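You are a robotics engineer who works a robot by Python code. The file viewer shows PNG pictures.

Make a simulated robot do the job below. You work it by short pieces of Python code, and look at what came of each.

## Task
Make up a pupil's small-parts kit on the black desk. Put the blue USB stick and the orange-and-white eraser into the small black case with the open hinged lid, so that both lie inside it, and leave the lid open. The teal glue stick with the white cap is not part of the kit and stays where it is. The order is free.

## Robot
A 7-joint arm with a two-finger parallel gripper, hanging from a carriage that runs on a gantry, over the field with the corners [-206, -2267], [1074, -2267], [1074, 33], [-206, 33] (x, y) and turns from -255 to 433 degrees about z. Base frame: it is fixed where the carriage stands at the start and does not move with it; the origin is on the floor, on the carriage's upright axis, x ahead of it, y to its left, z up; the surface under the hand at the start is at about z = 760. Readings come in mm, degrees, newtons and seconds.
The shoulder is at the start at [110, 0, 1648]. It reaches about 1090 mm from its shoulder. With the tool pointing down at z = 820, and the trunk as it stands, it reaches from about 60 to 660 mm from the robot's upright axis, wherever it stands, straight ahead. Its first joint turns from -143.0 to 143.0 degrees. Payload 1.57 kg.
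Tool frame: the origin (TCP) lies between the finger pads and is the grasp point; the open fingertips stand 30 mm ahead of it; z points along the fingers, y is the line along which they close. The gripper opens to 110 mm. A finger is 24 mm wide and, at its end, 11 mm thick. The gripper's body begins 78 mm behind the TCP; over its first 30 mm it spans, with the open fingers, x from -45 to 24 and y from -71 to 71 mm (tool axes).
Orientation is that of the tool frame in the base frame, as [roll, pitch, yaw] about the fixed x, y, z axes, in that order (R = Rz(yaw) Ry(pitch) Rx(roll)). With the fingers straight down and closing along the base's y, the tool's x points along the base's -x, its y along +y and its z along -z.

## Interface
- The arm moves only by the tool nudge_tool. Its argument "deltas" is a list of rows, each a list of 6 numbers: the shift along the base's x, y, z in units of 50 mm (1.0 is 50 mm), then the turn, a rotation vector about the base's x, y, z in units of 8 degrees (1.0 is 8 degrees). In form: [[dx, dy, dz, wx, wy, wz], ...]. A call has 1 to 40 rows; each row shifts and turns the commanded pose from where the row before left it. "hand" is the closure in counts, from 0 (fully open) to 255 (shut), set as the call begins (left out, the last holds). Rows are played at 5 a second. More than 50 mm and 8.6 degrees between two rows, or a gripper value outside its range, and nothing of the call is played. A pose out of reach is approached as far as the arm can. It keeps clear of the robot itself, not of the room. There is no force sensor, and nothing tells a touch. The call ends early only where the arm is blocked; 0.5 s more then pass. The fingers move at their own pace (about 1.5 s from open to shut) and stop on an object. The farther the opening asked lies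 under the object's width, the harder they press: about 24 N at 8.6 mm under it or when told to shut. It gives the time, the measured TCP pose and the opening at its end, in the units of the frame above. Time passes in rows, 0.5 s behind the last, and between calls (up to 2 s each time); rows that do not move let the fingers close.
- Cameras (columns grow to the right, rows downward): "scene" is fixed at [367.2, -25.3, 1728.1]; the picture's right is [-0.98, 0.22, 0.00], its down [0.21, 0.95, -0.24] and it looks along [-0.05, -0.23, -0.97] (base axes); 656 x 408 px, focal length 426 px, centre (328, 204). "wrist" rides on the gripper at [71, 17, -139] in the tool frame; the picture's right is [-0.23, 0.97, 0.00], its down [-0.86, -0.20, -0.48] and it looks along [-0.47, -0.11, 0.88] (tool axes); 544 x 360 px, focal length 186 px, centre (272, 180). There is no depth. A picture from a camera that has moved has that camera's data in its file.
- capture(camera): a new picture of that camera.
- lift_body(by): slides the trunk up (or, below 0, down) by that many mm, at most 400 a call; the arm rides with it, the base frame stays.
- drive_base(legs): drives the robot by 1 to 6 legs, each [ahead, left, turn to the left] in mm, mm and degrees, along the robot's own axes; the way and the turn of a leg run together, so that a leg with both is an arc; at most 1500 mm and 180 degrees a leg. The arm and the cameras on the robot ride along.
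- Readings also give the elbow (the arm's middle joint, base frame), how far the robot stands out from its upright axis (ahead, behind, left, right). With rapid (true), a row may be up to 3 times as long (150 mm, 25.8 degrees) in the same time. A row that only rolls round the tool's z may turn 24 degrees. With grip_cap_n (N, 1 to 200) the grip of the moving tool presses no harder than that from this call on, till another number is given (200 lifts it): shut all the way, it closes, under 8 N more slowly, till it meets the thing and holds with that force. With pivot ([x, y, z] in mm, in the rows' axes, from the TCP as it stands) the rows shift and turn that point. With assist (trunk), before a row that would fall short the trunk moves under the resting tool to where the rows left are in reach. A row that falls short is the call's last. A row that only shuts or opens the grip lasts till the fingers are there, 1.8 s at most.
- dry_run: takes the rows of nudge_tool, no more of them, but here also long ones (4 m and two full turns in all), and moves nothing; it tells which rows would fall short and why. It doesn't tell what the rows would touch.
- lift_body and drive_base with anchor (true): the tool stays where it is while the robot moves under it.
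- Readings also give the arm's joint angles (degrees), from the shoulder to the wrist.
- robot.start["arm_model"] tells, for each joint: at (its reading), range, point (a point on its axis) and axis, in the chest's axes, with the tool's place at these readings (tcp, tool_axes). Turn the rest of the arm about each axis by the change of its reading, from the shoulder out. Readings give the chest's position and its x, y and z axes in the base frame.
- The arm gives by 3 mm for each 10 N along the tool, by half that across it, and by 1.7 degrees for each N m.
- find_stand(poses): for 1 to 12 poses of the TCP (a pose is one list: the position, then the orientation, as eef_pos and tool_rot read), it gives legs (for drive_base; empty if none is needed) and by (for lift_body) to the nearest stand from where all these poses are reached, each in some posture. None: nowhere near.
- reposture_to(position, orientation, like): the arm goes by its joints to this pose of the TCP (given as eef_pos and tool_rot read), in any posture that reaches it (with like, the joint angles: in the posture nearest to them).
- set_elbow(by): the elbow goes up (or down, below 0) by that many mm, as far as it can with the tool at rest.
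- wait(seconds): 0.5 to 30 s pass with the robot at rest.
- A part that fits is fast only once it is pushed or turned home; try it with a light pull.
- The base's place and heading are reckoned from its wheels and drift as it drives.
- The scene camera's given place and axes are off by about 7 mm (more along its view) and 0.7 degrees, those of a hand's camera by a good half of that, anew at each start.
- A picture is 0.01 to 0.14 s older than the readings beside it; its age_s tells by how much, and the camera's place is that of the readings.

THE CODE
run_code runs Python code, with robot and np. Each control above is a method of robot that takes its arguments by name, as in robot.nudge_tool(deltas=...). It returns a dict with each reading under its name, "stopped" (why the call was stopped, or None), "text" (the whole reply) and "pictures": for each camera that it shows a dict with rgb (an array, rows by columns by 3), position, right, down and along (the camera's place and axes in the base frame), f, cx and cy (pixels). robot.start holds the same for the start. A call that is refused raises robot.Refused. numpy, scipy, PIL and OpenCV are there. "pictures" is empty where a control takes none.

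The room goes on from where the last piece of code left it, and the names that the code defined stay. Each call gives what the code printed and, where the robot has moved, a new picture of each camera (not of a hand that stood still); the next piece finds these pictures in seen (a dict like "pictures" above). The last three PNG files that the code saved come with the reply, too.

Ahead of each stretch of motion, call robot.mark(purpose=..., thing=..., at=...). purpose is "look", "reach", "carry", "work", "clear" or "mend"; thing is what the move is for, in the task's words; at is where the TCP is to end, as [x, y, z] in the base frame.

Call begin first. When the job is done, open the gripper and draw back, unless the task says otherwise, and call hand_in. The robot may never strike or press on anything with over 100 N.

Request:
begin()

```text
The code runs in /workdir/runs/start0.
time: 0.0
eef_pos: [482.1, -514.3, 1077.4]
tool_rot: [-180.0, 0.1, 179.9]
grip_width: 110.0
joint angles: [90.4, 28.8, -24.4, -2.4, -2.9, -26.0, -41.0]
elbow: [331.6, -381.6, 1434.7]
trunk travel left (down, up): [-501.0, 94.0]
robot x, y, heading: [-0.4, 4.2, 0.0]
stands out: [549.0, 140.0, 110.0, 585.0]
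chest position: [-0.8, 0.2, 1563.6]
chest axes: [[1.0, 0.0, 0.0], [0.0, 1.0, 0.0], [0.0, 0.0, 1.0]]
at 0 s; pictures: scene, wrist
```

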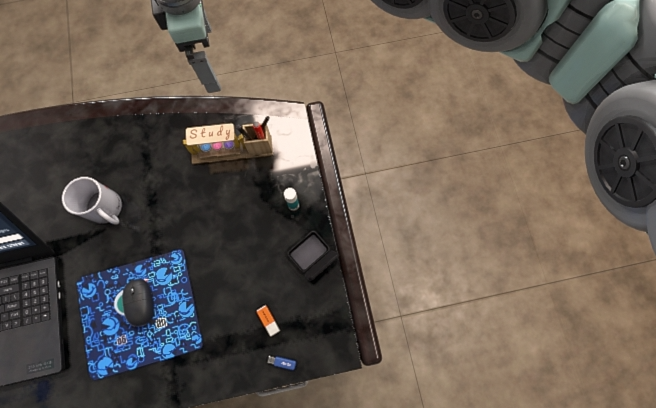

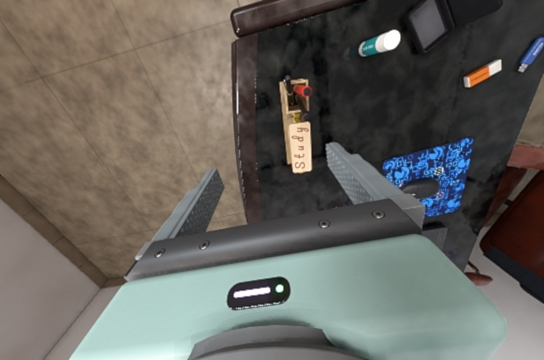

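```python
from PIL import Image
import cv2, json
print({k:v for k,v in robot.start.items() if k not in('pictures',)})
P0=robot.start['pictures']
for c in P0:
    print(c,{k:v for k,v in P0[c].items() if k!='rgb'})
def crop(p,box,s,name,gamma=1.0):
    im=p['rgb'][box[1]:box[3],box[0]:box[2]]
    im=(255*(im/255.)**gamma).astype(np.uint8)
    im=cv2.resize(im,None,fx=s,fy=s,interpolation=cv2.INTER_CUBIC)
    Image.fromarray(im).save(name)
crop(P0['scene'],(240,170,380,390),5,'a.png',0.6)
crop(P0['wrist'],(344,0,544,120),6,'b.png',0.6)
```

```text
{'stopped': None, 'text': 'time: 0.0\neef_pos: [482.1, -514.3, 1077.4]\ntool_rot: [-180.0, 0.1, 179.9]\ngrip_width: 110.0\njoint angles: [90.4, 28.8, -24.4, -2.4, -2.9, -26.0, -41.0]\nelbow: [331.6, -381.6, 1434.7]\ntrunk travel left (down, up): [-501.0, 94.0]\nrobot x, y, heading: [-0.4, 4.2, 0.0]\nstands out: [549.0, 140.0, 110.0, 585.0]\nchest position: [-0.8, 0.2, 1563.6]\nchest axes: [[1.0, 0.0, 0.0], [0.0, 1.0, 0.0], [0.0, 0.0, 1.0]]', 'time': 0.0, 'eef_pos': [482.1, -514.3, 1077.4], 'tool_rot': [-180.0, 0.1, 179.9], 'grip_width': 110.0, 'joint angles': [90.4, 28.8, -24.4, -2.4, -2.9, -26.0, -41.0], 'elbow': [331.6, -381.6, 1434.7], 'trunk travel left (down, up)': [-501.0, 94.0], 'robot x, y, heading': [-0.4, 4.2, 0.0], 'stands out': [549.0, 140.0, 110.0, 585.0], 'chest position': [-0.8, 0.2, 1563.6], 'chest axes': [[1.0, 0.0, 0.0], [0.0, 1.0, 0.0], [0.0, 0.0, 1.0]], 'arm_model': {'at': [90.4, 28.75, -24.4, -2.39, -2.86, -25.98, -40.99], 'range': [[-141.0, 141.0], [-24.0, 37.0], [-36.0, 36.0], [-17.0, 37.0], [-164.0, 164.0], [-39.0, 39.0], [-172.0, 172.0]], 'point': [[110.0, 0.0, 85.0], [109.4, -86.3, -92.1], [135.4, -210.7, -100.2], [329.7, -381.8, -127.6], [377.7, -423.6, -141.2], [481.6, -514.1, -252.1], [481.7, -514.1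, -312.1]], 'axis': [[0.0, 0.0, -1.0], [-2.9999, 0.021, 0.0], [0.0009, 0.1307, -1.9957], [-2.6561, -2.9844, -0.1967], [0.7374, -0.6426, -0.2079], [-1.9711, -2.2616, -0.0011], [0.0009, -0.0003, -1.0]], 'slides': [False, False, False, False, False, False, False], 'tcp': [481.8, -514.2, -485.1], 'tool_axes': [[-1.0, 0.0015, -0.0009], [0.0015, 1.0, -0.0003], [0.0009, -0.0003, -1.0]]}}
scene {'position': array([ 367.2,  -25.3, 1728.1]), 'right': array([-0.9761,  0.2175,  0.    ]), 'down': array([ 0.2112,  0.9478, -0.2389]), 'along': array([-0.052 , -0.2331, -0.9711]), 'f': 425.6, 'cx': 328.0, 'cy': 204.0, 'age_s': 0.102}
wrist {'position': array([ 411.5, -495.1, 1215.8]), 'right': array([2.287e-01, 9.735e-01, 2.000e-04]), 'down': array([ 0.8553, -0.201 ,  0.4775]), 'along': array([ 0.4649, -0.1091, -0.8786]), 'f': 185.5, 'cx': 272.0, 'cy': 180.0, 'age_s': 0.107}
at 0 s; pictures: a.png, b.png
```

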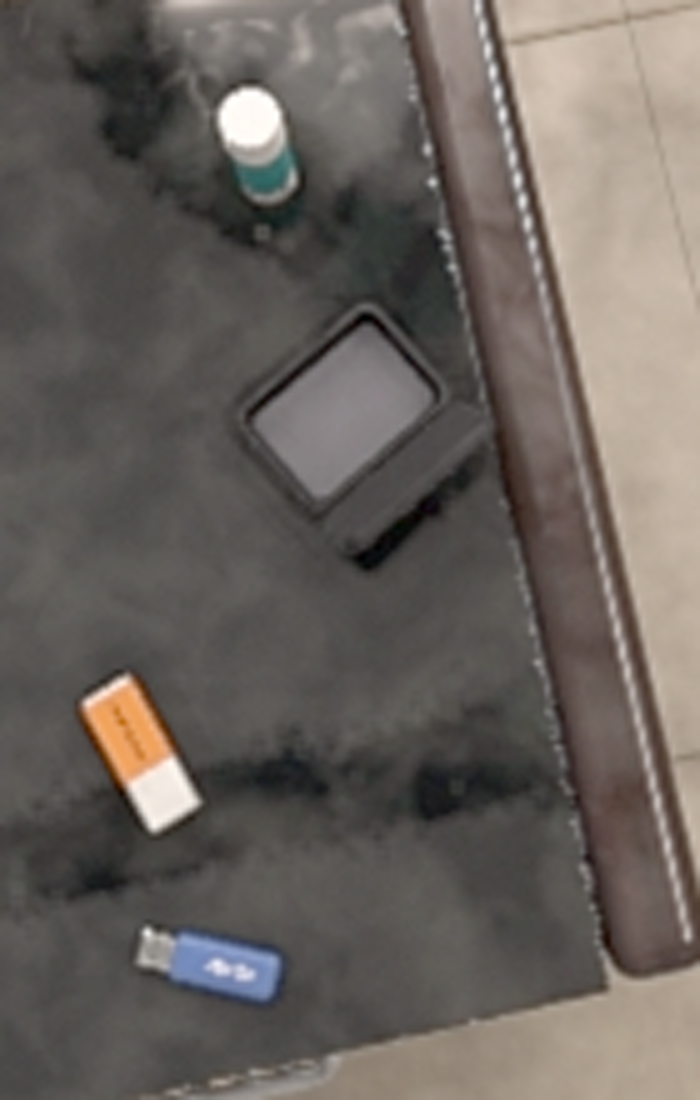

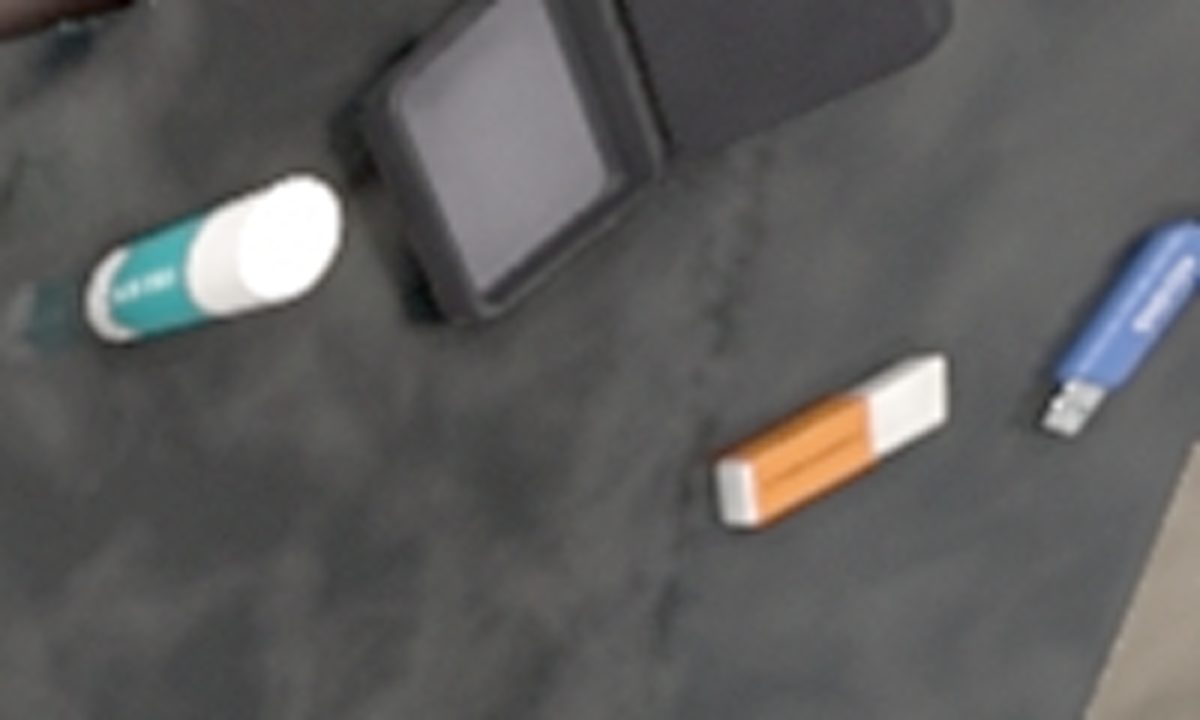

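```python
from scipy.spatial.transform import Rotation as Rot
np.set_printoptions(precision=1,suppress=True)
def ray(p,u,v):
    d=p['along']+p['right']*(u-p['cx'])/p['f']+p['down']*(v-p['cy'])/p['f']
    return np.array(p['position'],float),d/np.linalg.norm(d)
def onz(p,u,v,z):
    o,d=ray(p,u,v); return o+d*(z-o[2])/d[2]
def proj(p,X):
    q=np.array(X,float)-p['position']; z=q@p['along']
    return np.array([p['cx']+p['f']*(q@p['right'])/z,p['cy']+p['f']*(q@p['down'])/z])
def tri(rs):
    A=np.zeros((3,3));b=np.zeros(3)
    for o,d in rs:
        M=np.eye(3)-np.outer(d,d);A+=M;b+=M@o
    X=np.linalg.solve(A,b)
    return X,[np.linalg.norm(np.cross(X-o,d)) for o,d in rs]
S=lambda X,Y:(240+X/5,170+Y/5)
W=lambda X,Y:(344+X/6,Y/6)
pairs={'glue top':((250,118),(290,238)),
'er white c1':((155,835),(948,418)),'er white c2':((203,802),(945,355)),
'er o c1':((80,705),(752,527)),'er o c2':((128,673),(745,460)),
'usb tip':((138,947),(1058,432)),
'case in L':((243,417),(482,303)),'case in T':((365,315),(395,92)),'case in B':((318,505),(650,172))}
for k,(a,b) in pairs.items():
    X,e=tri([ray(P0['scene'],*S(*a)),ray(P0['wrist'],*W(*b))]);print(k,X,np.round(e,1))
for k,a,z in [('er',(155,835),772),('er',(203,802),772),('er',(80,705),772),('er',(128,673),772),('usbtip',(138,947),766),('usb end',(282,980),768),
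 ('case o L',(230,415),785),('case o T',(367,298),785),('case o R',(455,392),785),('case o B',(316,522),785),
 ('case i L',(243,417),785),('case i T',(365,315),785),('case i R',(443,395),785),('case i B',(318,505),785),('lid',(360,570),830),('lid',(495,440),830)]:
    print(k,onz(P0['scene'],*S(*a),z))
```

```text
glue top [ 398.1 -282.9  825.4] [2.8 2.8]
er white c1 [507.4   6.7 736.5] [2.9 2.9]
er white c2 [484.4  -2.5 737.7] [3.7 3.7]
er o c1 [529.7 -55.9 738.3] [2.9 2.9]
er o c2 [505.2 -64.9 738.8] [2.2 2.2]
usb tip [523.2  51.7 733.4] [2.2 2.2]
case in L [ 431.5 -167.3  737.5] [1.9 1.9]
case in T [ 364.8 -202.4  734.8] [0.8 0.8]
case in B [ 405.6 -119.6  740.1] [2. 2.]
er [499.5   5.7 772. ]
er [476.8  -3.1 772. ]
er [521.3 -54.6 772. ]
er [498.4 -63.4 772. ]
usbtip [516.   49.3 766. ]
usb end [458.4  75.5 768. ]
case o L [ 432.  -162.7  785. ]
case o T [ 361.6 -201.   785. ]
case o R [ 332.3 -150.9  785. ]
case o B [ 404.4 -108.3  785. ]
case i L [ 426.6 -160.5  785. ]
case i T [ 364.1 -193.6  785. ]
case i R [ 337.8 -150.8  785. ]
case i B [ 402.  -115.4  785. ]
lid [388.8 -81.1 830. ]
lid [ 322.  -121.5  830. ]
at 0 s; pictures: none, as the robot has not moved
```

```python
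def Rtool(yaw): return Rot.from_euler('xyz',[180,0,yaw],degrees=True)
cur={'p':np.array(robot.start['eef_pos']),'R':Rot.from_euler('xyz',robot.start['tool_rot'],degrees=True)}
def longrows(way,p=None,R=None):
    p=cur['p'] if p is None else p; R=cur['R'] if R is None else R
    rows=[]
    for q,Q in way:
        q=np.array(q,float)
        rows.append(list((q-p)/50)+list(np.degrees((Q*R.inv()).as_rotvec())/8)); p,R=q,Q
    return rows
for way in ([([470,-170,900],Rtool(160)),([507,-29,830],Rtool(109)),([507,-29,755],Rtool(109)),([507,-29,830],Rtool(109)),([385,-160,850],Rtool(208)),([385,-160,755],Rtool(208)),([385,-160,850],Rtool(208)),([494,65,830],Rtool(156)),([494,65,755],Rtool(156))],):
    r=robot.dry_run(deltas=longrows(way));print(r['text'])
print(robot.find_stand(poses=[[507,-29,755,180,0,109],[385,-160,755,180,0,208],[494,65,755,180,0,156]])['text'])
crop(P0['scene'],(0,0,656,408),2,'a.png',0.7)
crop(P0['wrist'],(0,0,544,360),2.5,'b.png',0.7)
```

```text
every row is in reach
legs: []
by: -100.0
at 0 s; pictures: scene, wrist, a.png, b.png
```

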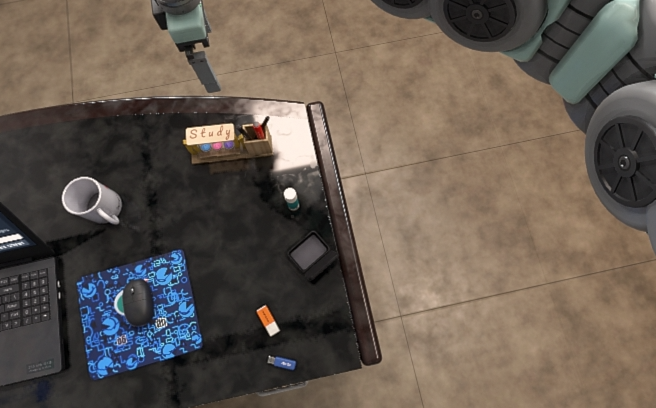

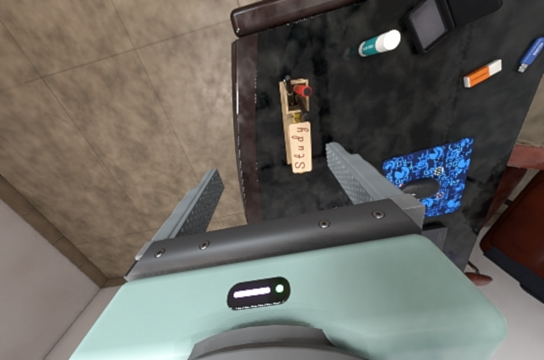

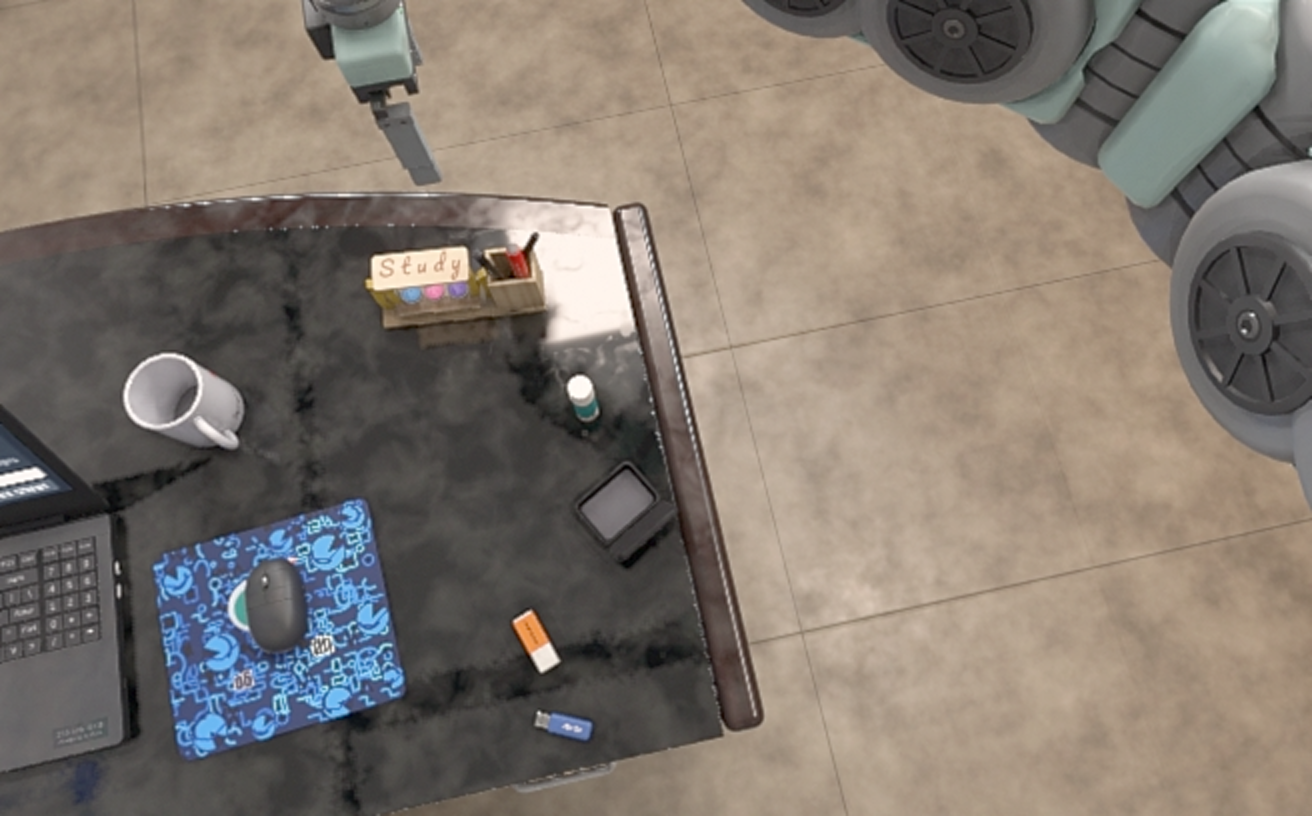

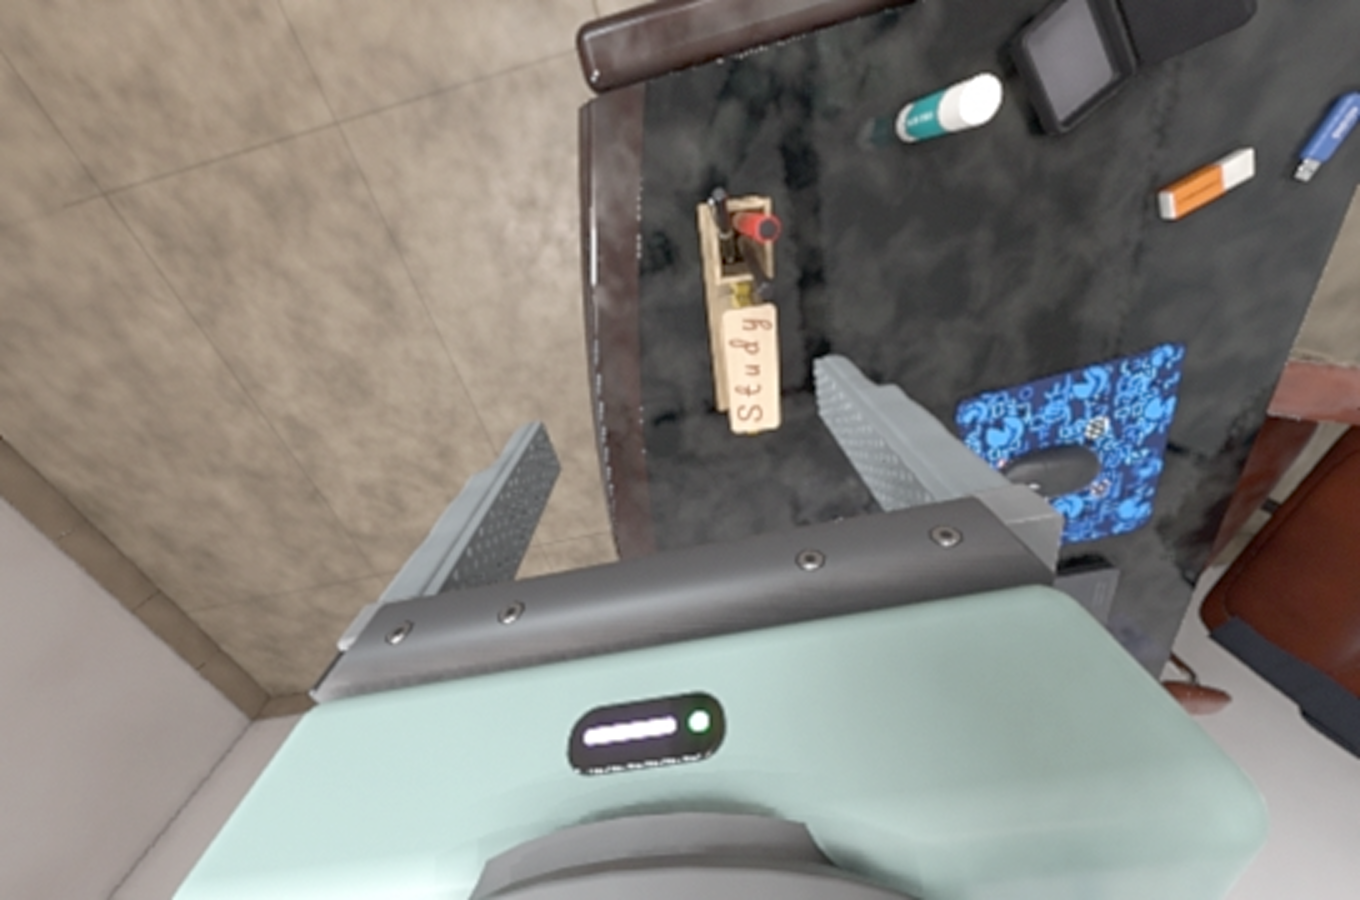

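```python
from scipy.spatial.transform import Slerp
log=[]
def cnt(w): return int(round(255*(1-w/110.)))
def plan(way,v=35.,w=7.,ease=True):
    ps=[cur['p']]+[np.array(q,float) for q,_ in way]; Rs=[cur['R']]+[Q for _,Q in way]
    L=[max(np.linalg.norm(ps[i+1]-ps[i])/v,np.degrees((Rs[i+1]*Rs[i].inv()).magnitude())/w,1e-3) for i in range(len(way))]
    s=np.concatenate([[0],np.cumsum(L)]); T=s[-1]
    n=int(np.ceil(T))+(2 if ease else 0)
    wt=np.ones(n)
    if ease and n>=3:
        for i,f in enumerate((0.35,0.7)):
            wt[i]=min(wt[i],f); wt[-1-i]=min(wt[-1-i],f)
    while wt.sum()<T:
        wt=np.insert(wt,len(wt)//2,1.0)
    t=np.clip(np.cumsum(wt)/wt.sum()*T,0,T)
    sl=Slerp(s,Rot.concatenate(Rs))
    pts=[(np.array([np.interp(x,s,[p[k] for p in ps]) for k in range(3)]),sl(x)) for x in t]
    return longrows(pts),ps[-1],Rs[-1]
def go(way,v=35.,w=7.,ease=True,pre=0,post=0,**kw):
    rows,p,R=plan(way,v,w,ease)
    rows=[[0]*6]*pre+[[float(x) for x in r] for r in rows]+[[0]*6]*post
    r=robot.nudge_tool(deltas=rows,**kw)
    cur['p'],cur['R']=p,R
    log.append(r)
    print(len(rows),'rows; stopped',r['stopped'],'cmd',p,'meas',r['eef_pos'],r['tool_rot'],'w',r['grip_width'],'J',r['joint angles'],'t',r['time'])
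    return r
robot.mark(purpose='reach',thing='orange-and-white eraser',at=[507,-29,758])
r=go([([480,-170,870],Rtool(150))],v=42,hand=cnt(48))
print(r['text'])
P1={c:robot.capture(camera=c)['pictures'][c] for c in ('wrist','scene')}
print({k:v for k,v in P1['wrist'].items() if k!='rgb'})
crop(P1['wrist'],(150,0,544,240),3.5,'a.png',0.6)
```

```text
12 rows; stopped None cmd [ 480. -170.  870.] meas [480.6, -172.1, 870.6] [-179.9, -0.2, 150.1] w 48.0 J [60.3, 0.1, -29.5, 20.3, -59.5, -28.6, -22.7] t 4.1
time: 4.1
eef_pos: [480.6, -172.1, 870.6]
tool_rot: [-179.9, -0.2, 150.1]
grip_width: 48.0
joint angles: [60.3, 0.1, -29.5, 20.3, -59.5, -28.6, -22.7]
elbow: [353.1, -1.7, 1205.9]
joints allow a turn about the tool's z of: [190.0, -200.0]
trunk travel left (down, up): [-501.0, 94.0]
robot x, y, heading: [-0.4, 4.2, 0.0]
stands out: [546.0, 140.0, 120.0, 237.0]
chest position: [-0.8, 0.2, 1563.6]
chest axes: [[1.0, 0.0, 0.0], [0.0, 1.0, 0.0], [0.0, 0.0, 1.0]]
{'position': array([ 427. , -119.6, 1008. ]), 'right': array([ 0.7,  0.7, -0. ]), 'down': array([ 0.6, -0.6,  0.5]), 'along': array([ 0.3, -0.3, -0.9]), 'f': 185.5, 'cx': 272.0, 'cy': 180.0, 'age_s': 0.093}
at 4 s; pictures: scene, wrist, a.png
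```

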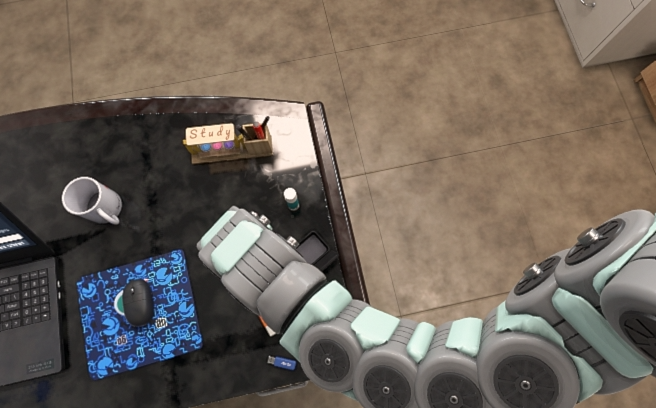

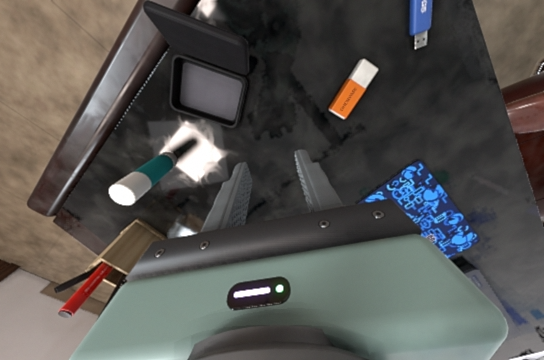

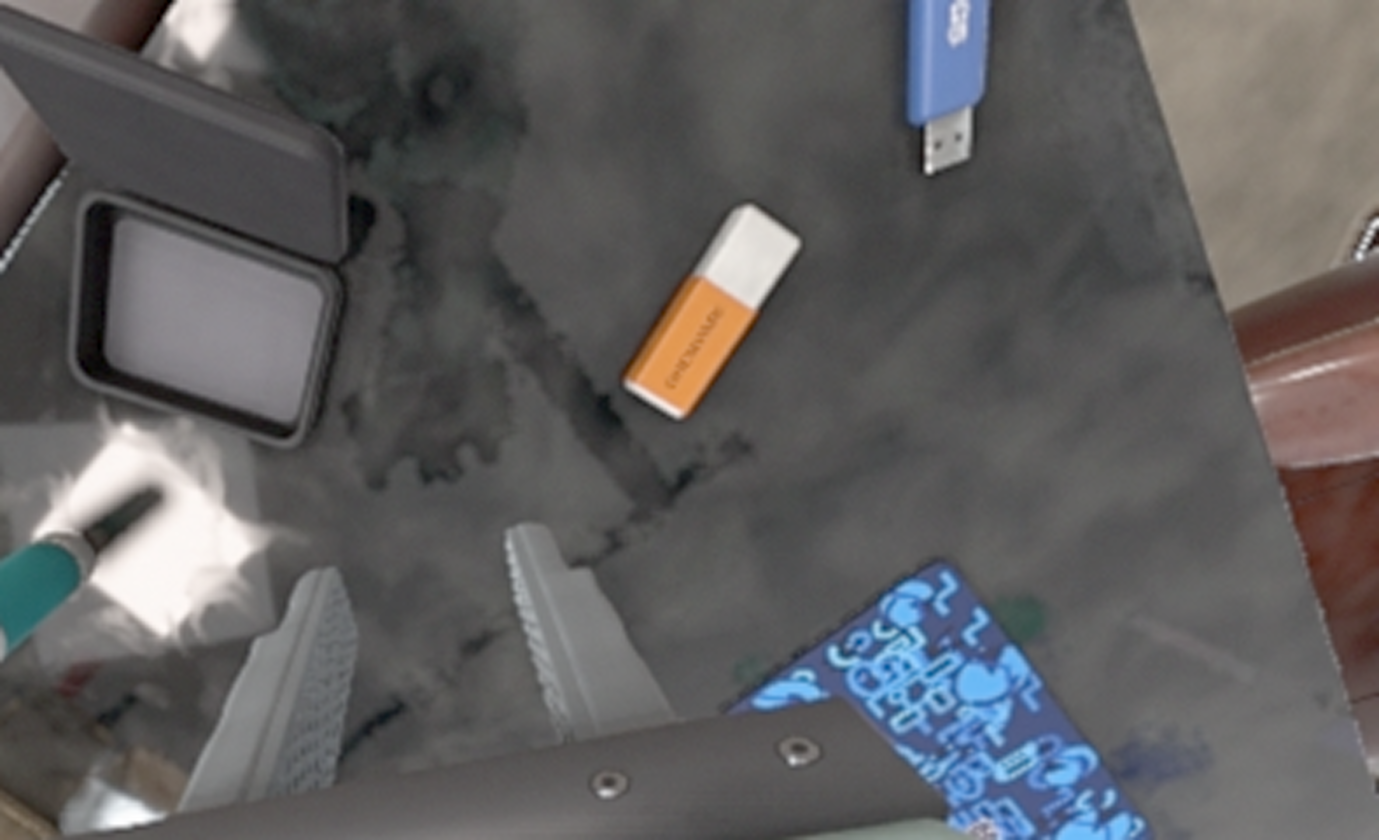

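```python
def avg(cam,n=6):
    ps=[robot.capture(camera=cam)['pictures'][cam] for _ in range(n)]
    p=dict(ps[-1]); p['rgb']=np.mean([q['rgb'] for q in ps],0)
    print([np.round(q['position'],1) for q in ps][::n-1])
    return p
r=robot.capture(camera='wrist'); print(r['text'])
W1=avg('wrist')
def gcrop(p,box,s,name,gamma=0.6,step=10,pts=None,lines=None,gain=1.0):
    im=np.array(p['rgb'][box[1]:box[3],box[0]:box[2]],float)
    im=np.clip(255*gain*(im/255.)**gamma,0,255).astype(np.uint8)
    im=cv2.resize(im,None,fx=s,fy=s,interpolation=cv2.INTER_CUBIC).copy()
    for u in range((box[0]+step-1)//step*step,box[2],step):
        x=int((u-box[0])*s); cv2.line(im,(x,0),(x,8),(255,255,0),1); cv2.putText(im,str(u),(x+2,20),0,0.4,(255,255,0),1)
    for v in range((box[1]+step-1)//step*step,box[3],step):
        y=int((v-box[1])*s); cv2.line(im,(0,y),(8,y),(255,255,0),1); cv2.putText(im,str(v),(10,y+4),0,0.4,(255,255,0),1)
    f=lambda q:(int(round((q[0]-box[0])*s)),int(round((q[1]-box[1])*s)))
    for q in (pts or []): cv2.circle(im,f(q),3,(255,0,0),-1)
    for ln,col in (lines or []):
        for a,b in zip(ln[:-1],ln[1:]): cv2.line(im,f(a),f(b),col,1,cv2.LINE_AA)
    Image.fromarray(im).save(name)
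gcrop(W1,(135,0,265,135),8,'a.png',0.6,gain=1.5)
gcrop(W1,(315,0,445,130),8,'b.png',0.8)
gcrop(W1,(195,135,355,225),8,'c.png',0.7)
```

```text
taken
[array([ 427. , -119.6, 1008. ]), array([ 427. , -119.6, 1008. ])]
at 4 s; pictures: a.png, b.png, c.png
```

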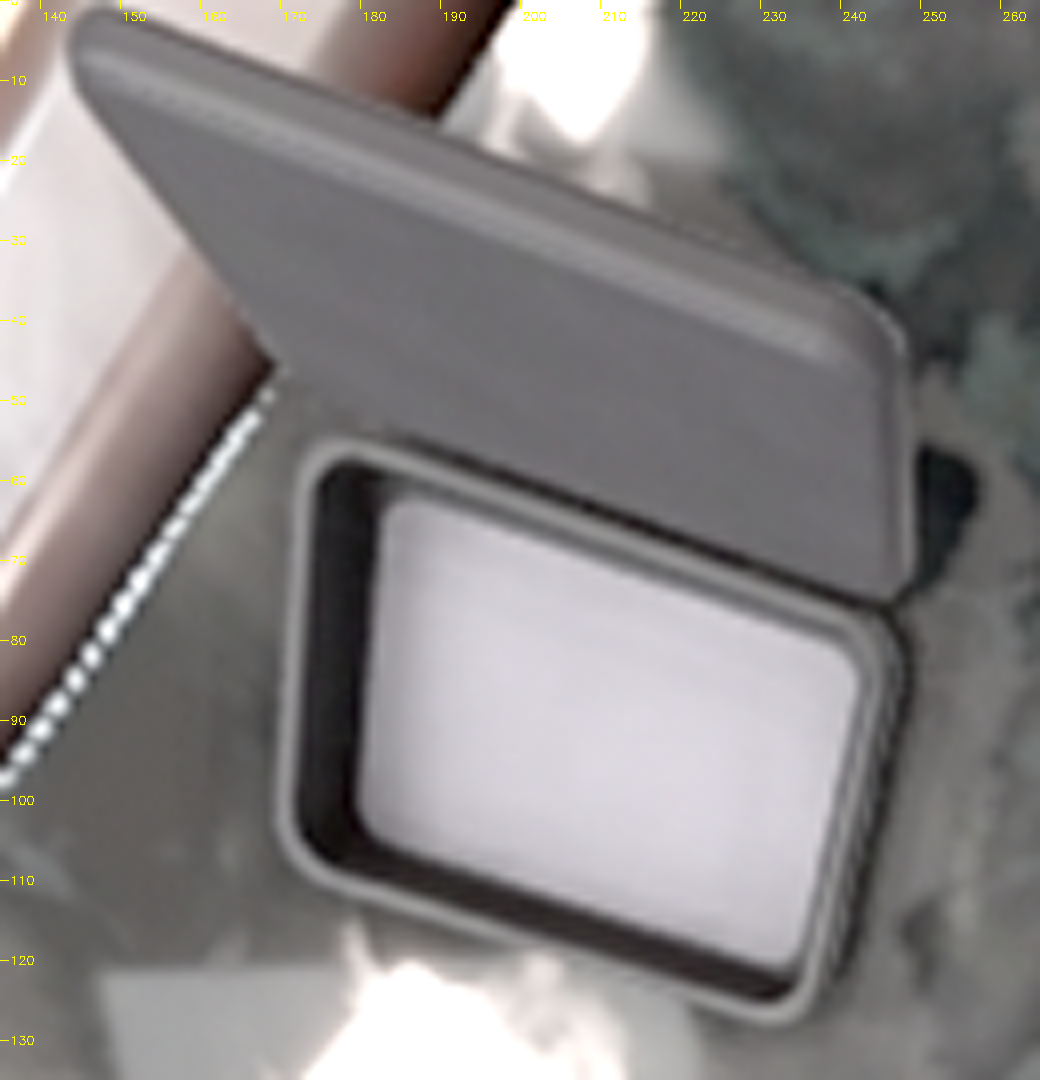

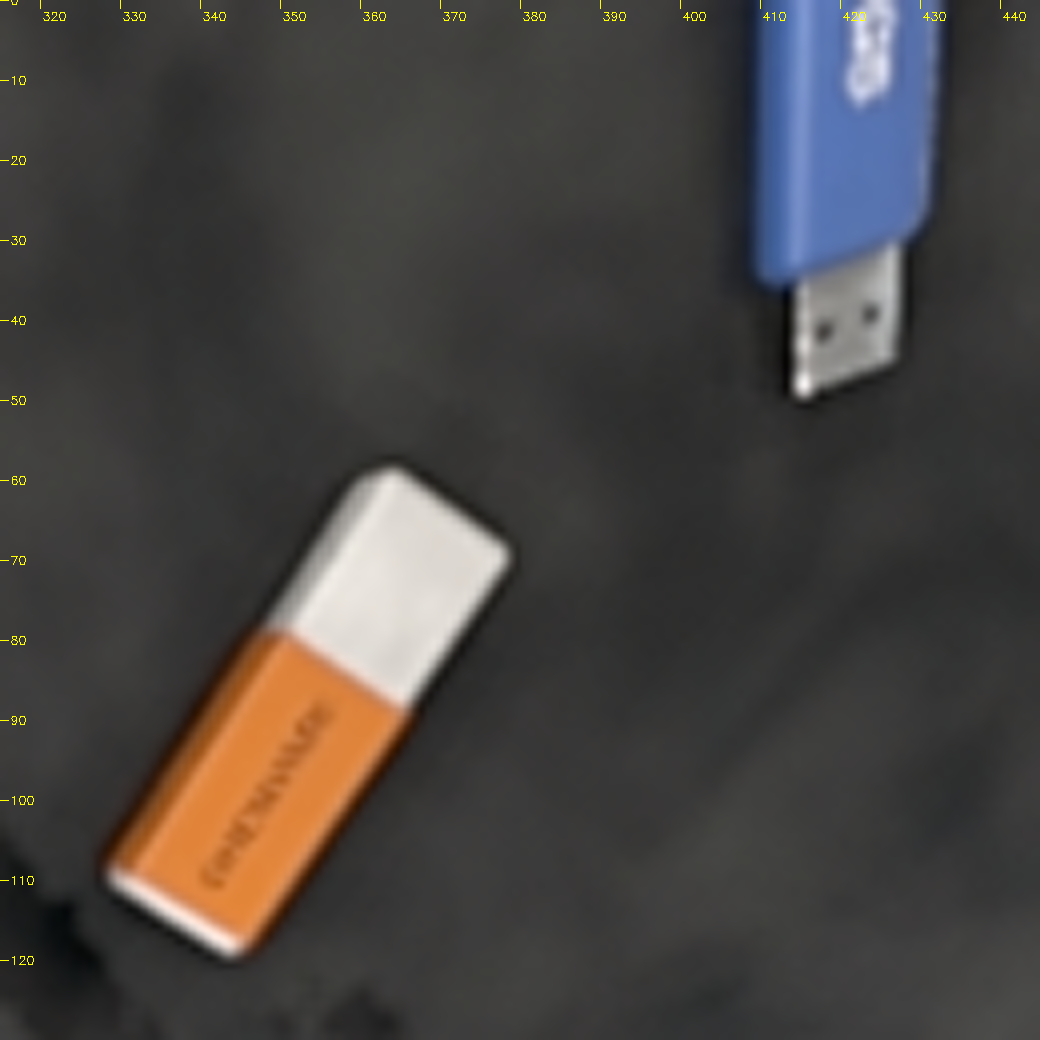

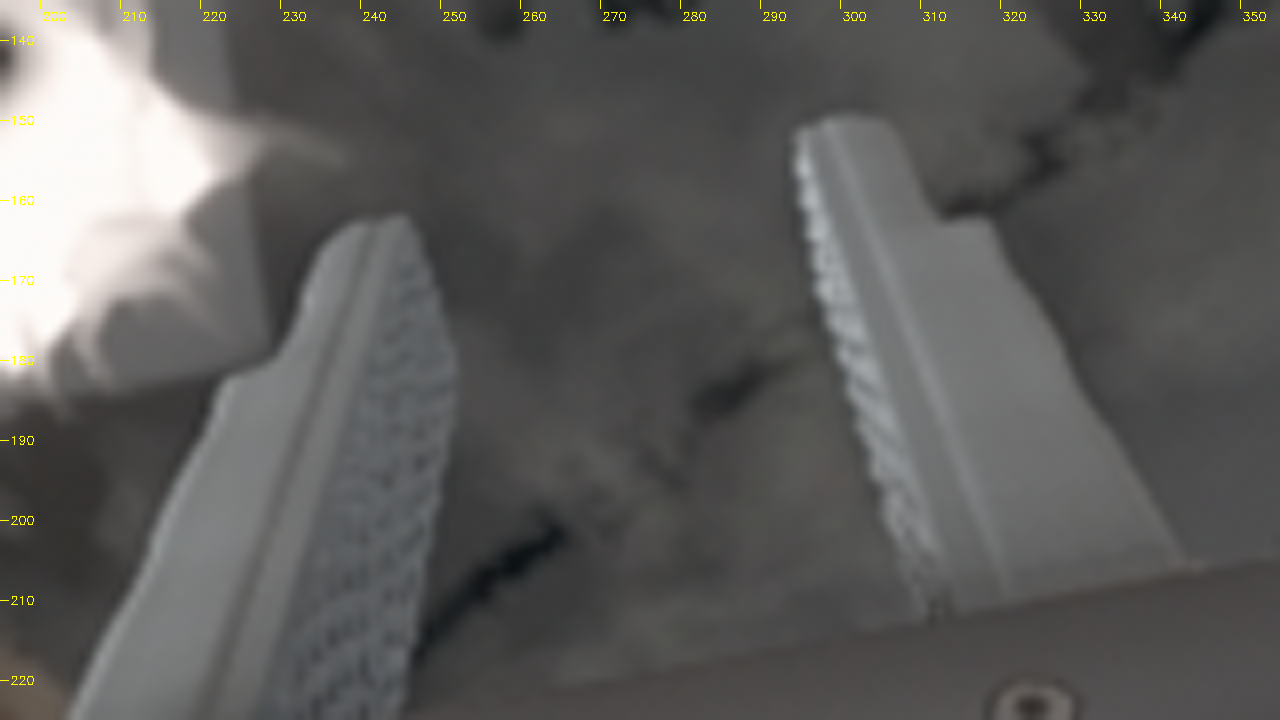

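```python
W0=P0['wrist'];S0=P0['scene']
gcrop(W0,(394,0,544,100),8,'a.png',0.6,gain=1.2)
gcrop(S0,(245,220,345,380),7,'b.png',0.6,gain=1.2)
gcrop(W0,(195,130,355,220),8,'c.png',0.8)
def tool2base(r,x):
    return np.array(r['eef_pos'])+Rot.from_euler('xyz',r['tool_rot'],degrees=True).apply(x)
r1=log[-1]
for w,r_,p in ((48,r1,W1),(110,robot.start,W0)):
    for x in ([12,w/2,30],[-12,w/2,30],[12,w/2+11,30],[12,-w/2,30],[-12,-w/2,30],[12,-w/2-11,30]):
        print(x,proj(p,tool2base(r_,x)))
```

```text
[12, 24.0, 30] [292.6 149.7]
[-12, 24.0, 30] [296.8 172. ]
[12, 35.0, 30] [304.2 147.1]
[12, -24.0, 30] [243.8 160.4]
[-12, -24.0, 30] [250.7 181.5]
[12, -35.0, 30] [233.  162.8]
[12, 55.0, 30] [324.3 139.5]
[-12, 55.0, 30] [326.6 162.9]
[12, 66.0, 30] [336.3 136.9]
[12, -55.0, 30] [212.4 164.4]
[-12, -55.0, 30] [221.  184.9]
[12, -66.0, 30] [202.  166.7]
at 4 s; pictures: a.png, b.png, c.png
```

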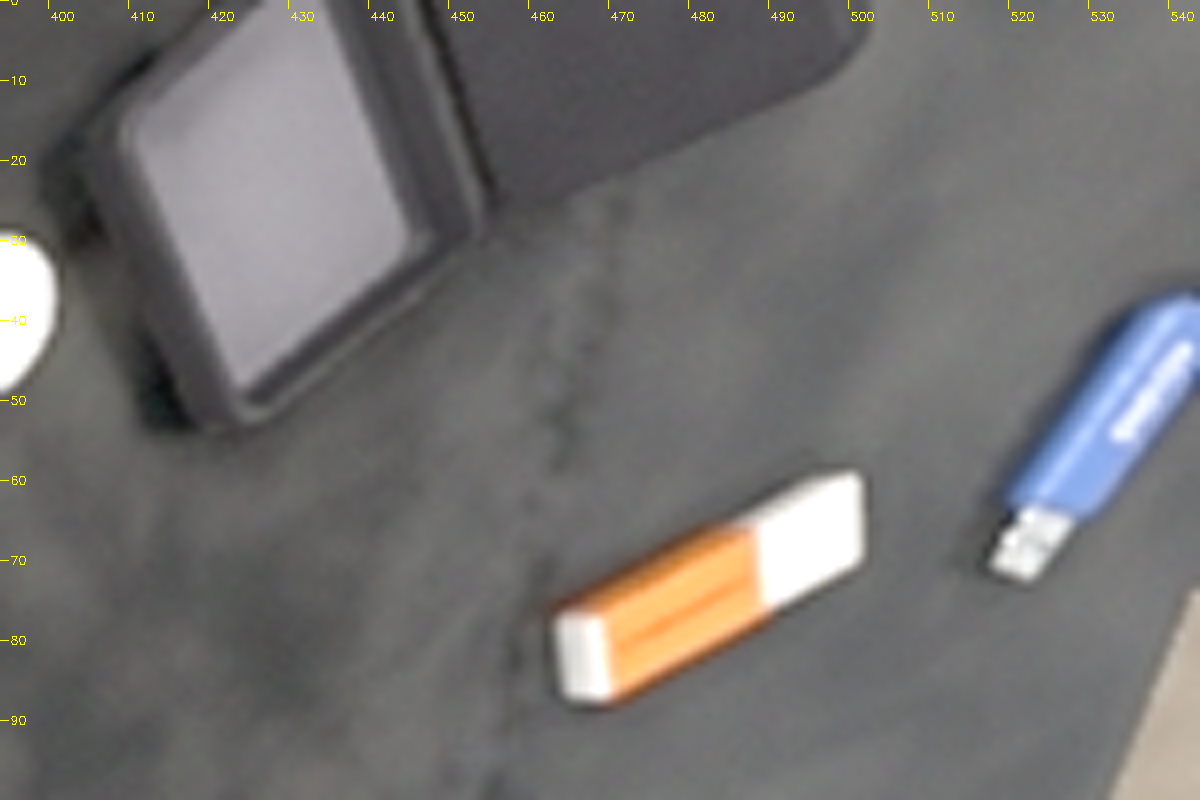

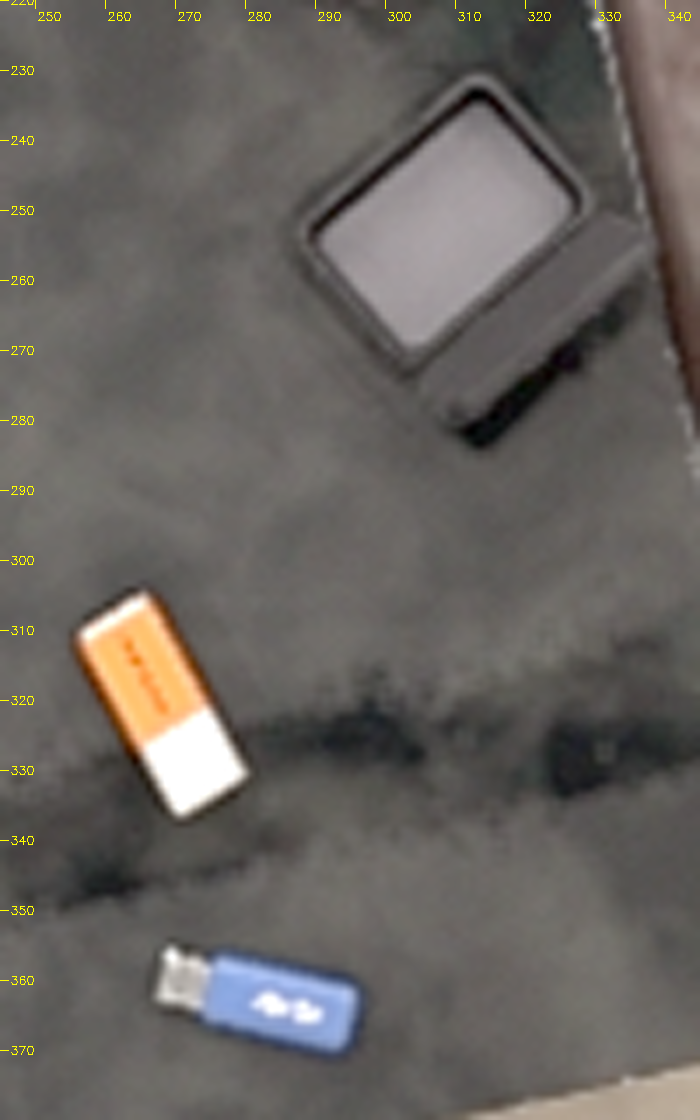

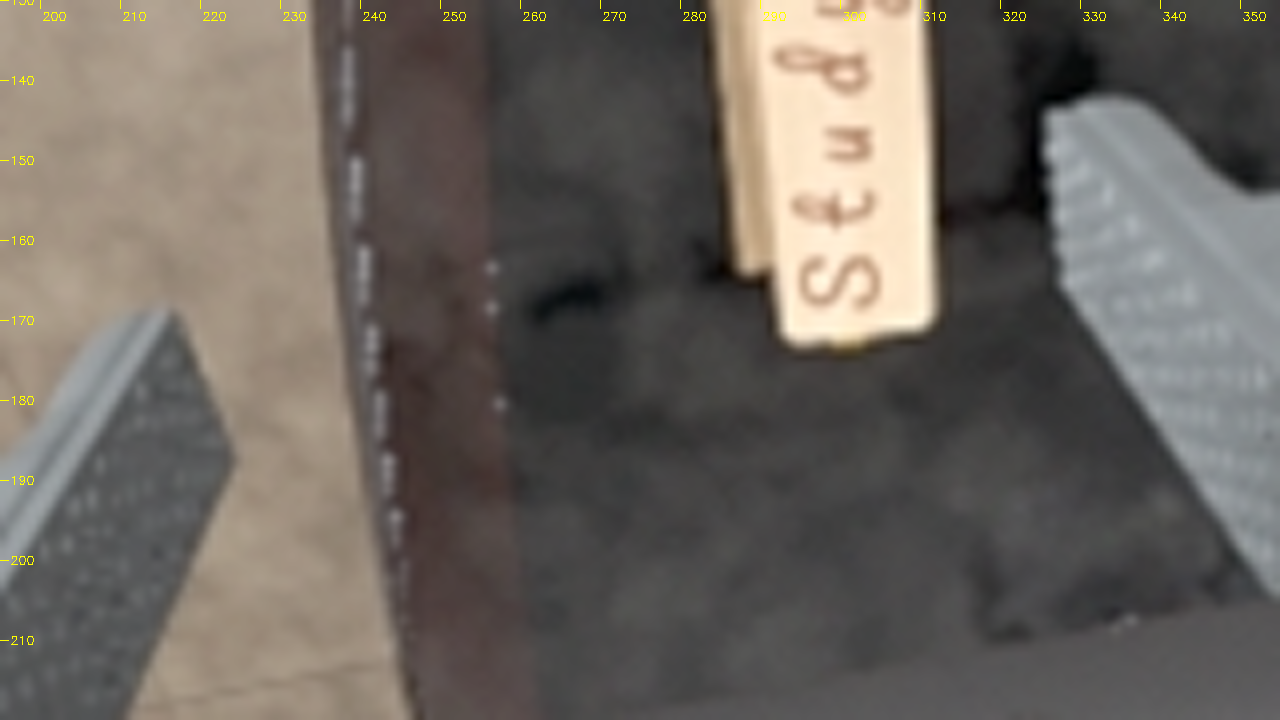

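```python
from scipy.optimize import least_squares
def camR(p):
    M=np.array([p['right'],p['down'],p['along']]).T
    return Rot.from_matrix(M)
Rt0=Rot.from_euler('xyz',robot.start['tool_rot'],degrees=True); pt0=np.array(robot.start['eef_pos'])
mR=Rt0.inv()*camR(W0); mp=Rt0.inv().apply(W0['position']-pt0)
print(mp,np.round(mR.as_matrix().T,3).tolist())
def toolpose(p):
    R=camR(p)*mR.inv(); return p['position']-R.apply(mp),R
print(toolpose(W1)[0],toolpose(W1)[1].as_euler('xyz',degrees=True))
gcrop(W1,(350,150,490,265),8,'a.png',0.8)
gcrop(W0,(375,130,485,225),9,'b.png',0.8)
gcrop(S0,(70,240,215,385),7,'c.png',0.8)
```

```text
[  70.4   19.1 -138.5] [[-0.227, 0.974, 0.0], [-0.856, -0.2, -0.476], [-0.464, -0.108, 0.879]]
[ 478.  -171.4  869.4] [-179.8   -0.1  150.1]
at 4 s; pictures: a.png, b.png, c.png
```

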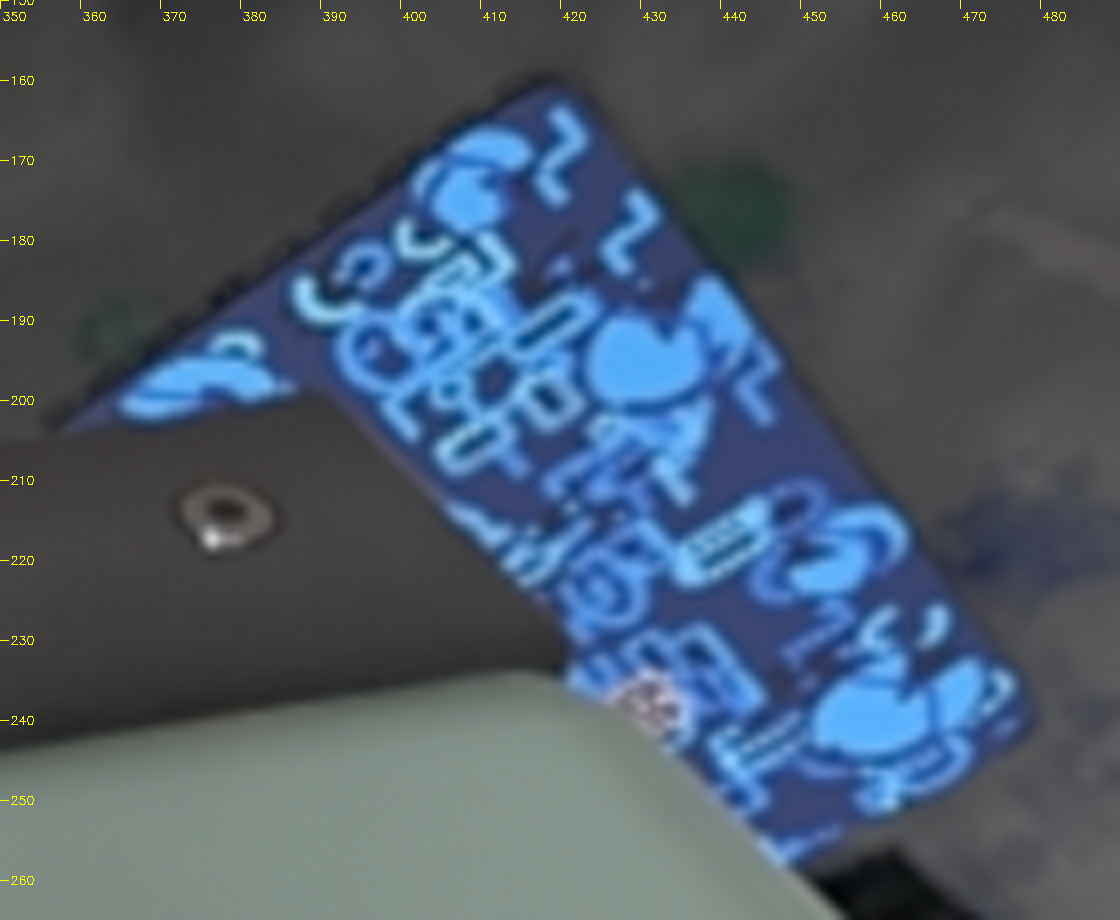

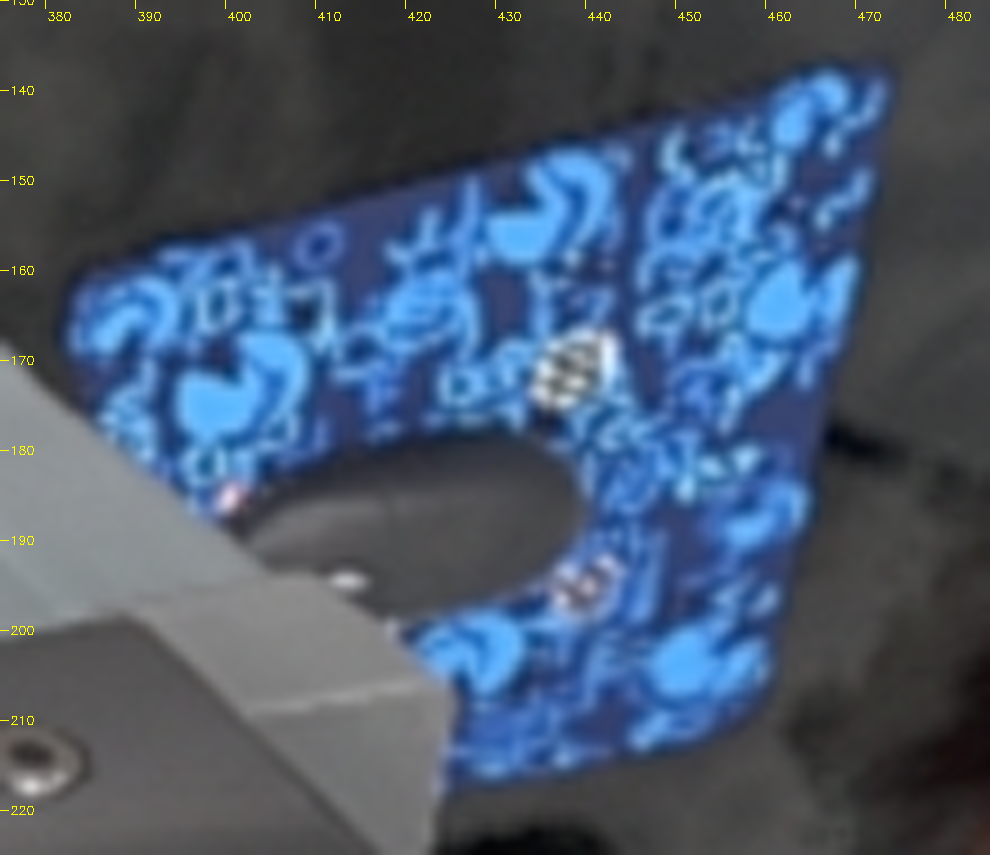

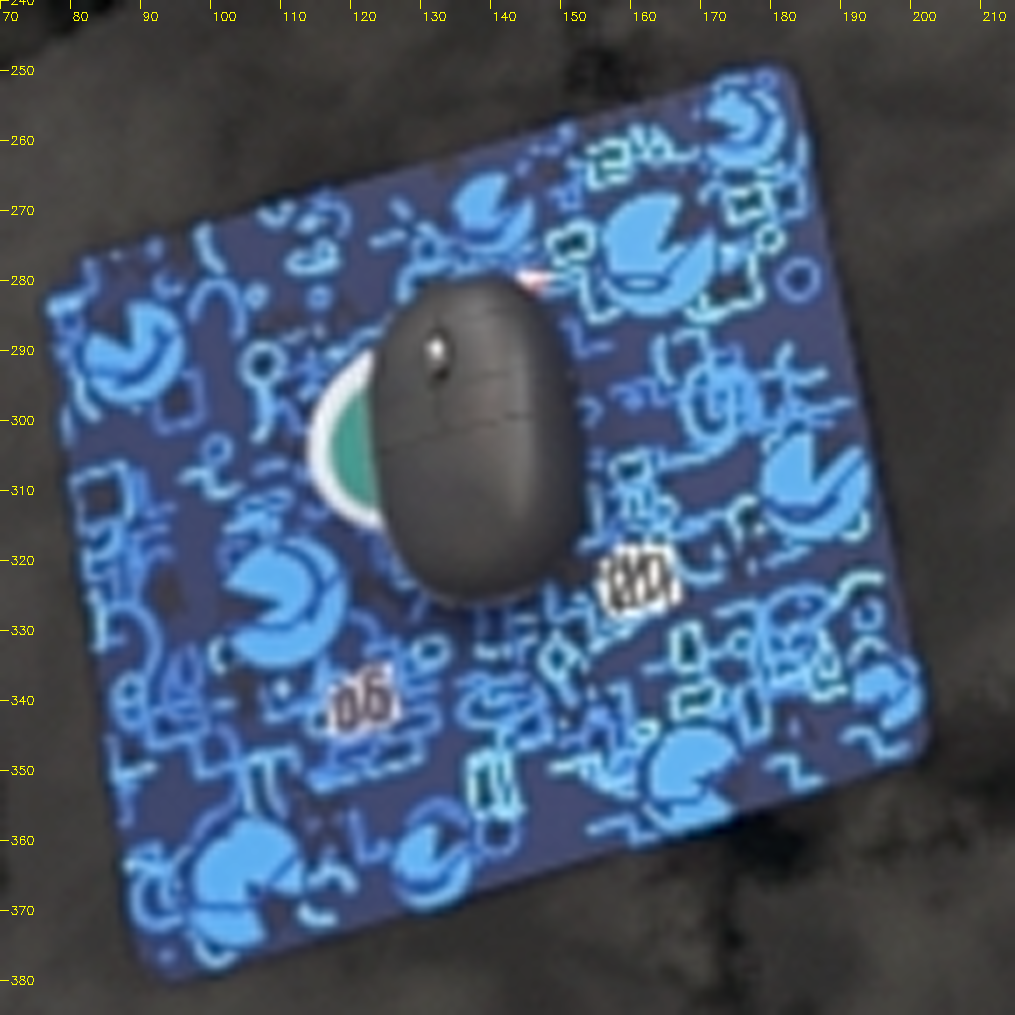

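```python
def nominal():
    M=np.array([[-0.227,0.974,0.0],[-0.856,-0.2,-0.476],[-0.464,-0.108,0.879]]).T
    return Rot.from_matrix(M),np.array([71,17,-139.])
mR,mp=nominal()
views={'S0':S0,'W0':W0,'W1':W1}
def ortho(p,x0,x1,y0,y1,z,res=1.0):
    xs=np.arange(x0,x1,res);ys=np.arange(y0,y1,res)
    X,Y=np.meshgrid(xs,ys);Q=np.stack([X,Y,np.full_like(X,z)],-1)-p['position']
    zz=Q@p['along'];u=p['cx']+p['f']*(Q@p['right'])/zz-0.5;v=p['cy']+p['f']*(Q@p['down'])/zz-0.5
    return cv2.remap(np.array(p['rgb'],np.float32),u.astype(np.float32),v.astype(np.float32),cv2.INTER_CUBIC)
box=(620.,950.,-300.,30.)
O={k:ortho(v,*box,730.) for k,v in views.items()}
Image.fromarray(np.clip(np.hstack(list(O.values())),0,255).astype(np.uint8)).save('a.png')
obs={}
def match(a,b,x,y,h=20,m=22):
    i,j=int(y-box[2]),int(x-box[0])
    A=cv2.GaussianBlur(O[a],(0,0),1.5)[i-h:i+h+1,j-h:j+h+1];B=cv2.GaussianBlur(O[b],(0,0),1.5)[i-h-m:i+h+m+1,j-h-m:j+h+m+1]
    c=cv2.matchTemplate(B,A,cv2.TM_CCOEFF_NORMED);_,mx,_,(jj,ii)=cv2.minMaxLoc(c)
    if not(0<ii<2*m and 0<jj<2*m): return None,0
    f=lambda l,c_,r_:0.5*(l-r_)/(l-2*c_+r_)
    return np.array([x+jj-m+f(*c[ii,jj-1:jj+2]),y+ii-m+f(*c[ii-1:ii+2,jj]),730.]),mx
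for x in range(680,900,40):
  for y in range(-250,-20,40):
    o={'S0':proj(S0,[x,y,730])};ms=[]
    for b in ('W0','W1'):
        q,mx=match('S0',b,x,y);ms.append((None if q is None else q[:2]-[x,y],round(mx,2)))
        if mx>0.88:o[b]=proj(views[b],q)
    if len(o)>1: obs['pad%d_%d'%(x,y)]=o;print(x,y,ms)
```

```text
680 -210 [(array([10. , -1.5]), 0.98), (None, 0)]
680 -170 [(array([ 9.5, -1.2]), 0.96), (array([  5.4, -15.4]), 0.67)]
680 -130 [(array([ 8.6, -1.1]), 0.98), (array([-0.6, 12.2]), 0.63)]
680 -90 [(array([ 7.9, -0.5]), 0.98), (array([-1.8, -6.5]), 0.49)]
680 -50 [(array([ 7.4, -0.5]), 0.95), (None, 0)]
720 -170 [(array([ 9.9, -0.7]), 0.98), (None, 0)]
720 -130 [(array([ 9.4, -0.6]), 0.96), (array([-20.8,  13.6]), 0.54)]
720 -90 [(array([ 8.4, -0.5]), 0.93), (array([-10.3,  16.8]), 0.21)]
720 -50 [(array([ 8. , -0.1]), 0.94), (None, 0)]
760 -170 [(array([11.4,  0.2]), 0.9), (None, 0)]
760 -130 [(array([12.3, -0.5]), 0.89), (None, 0)]
760 -90 [(array([9.7, 0.4]), 0.95), (None, 0)]
760 -50 [(array([8.6, 0.6]), 0.91), (array([ 18.5, -20.1]), 0.65)]
840 -90 [(array([9.4, 1.3]), 0.89), (None, 0)]
840 -50 [(array([10. ,  1.1]), 0.89), (None, 0)]
880 -50 [(array([10.1,  1.5]), 0.89), (None, 0)]
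at 4 s; pictures: a.png
```

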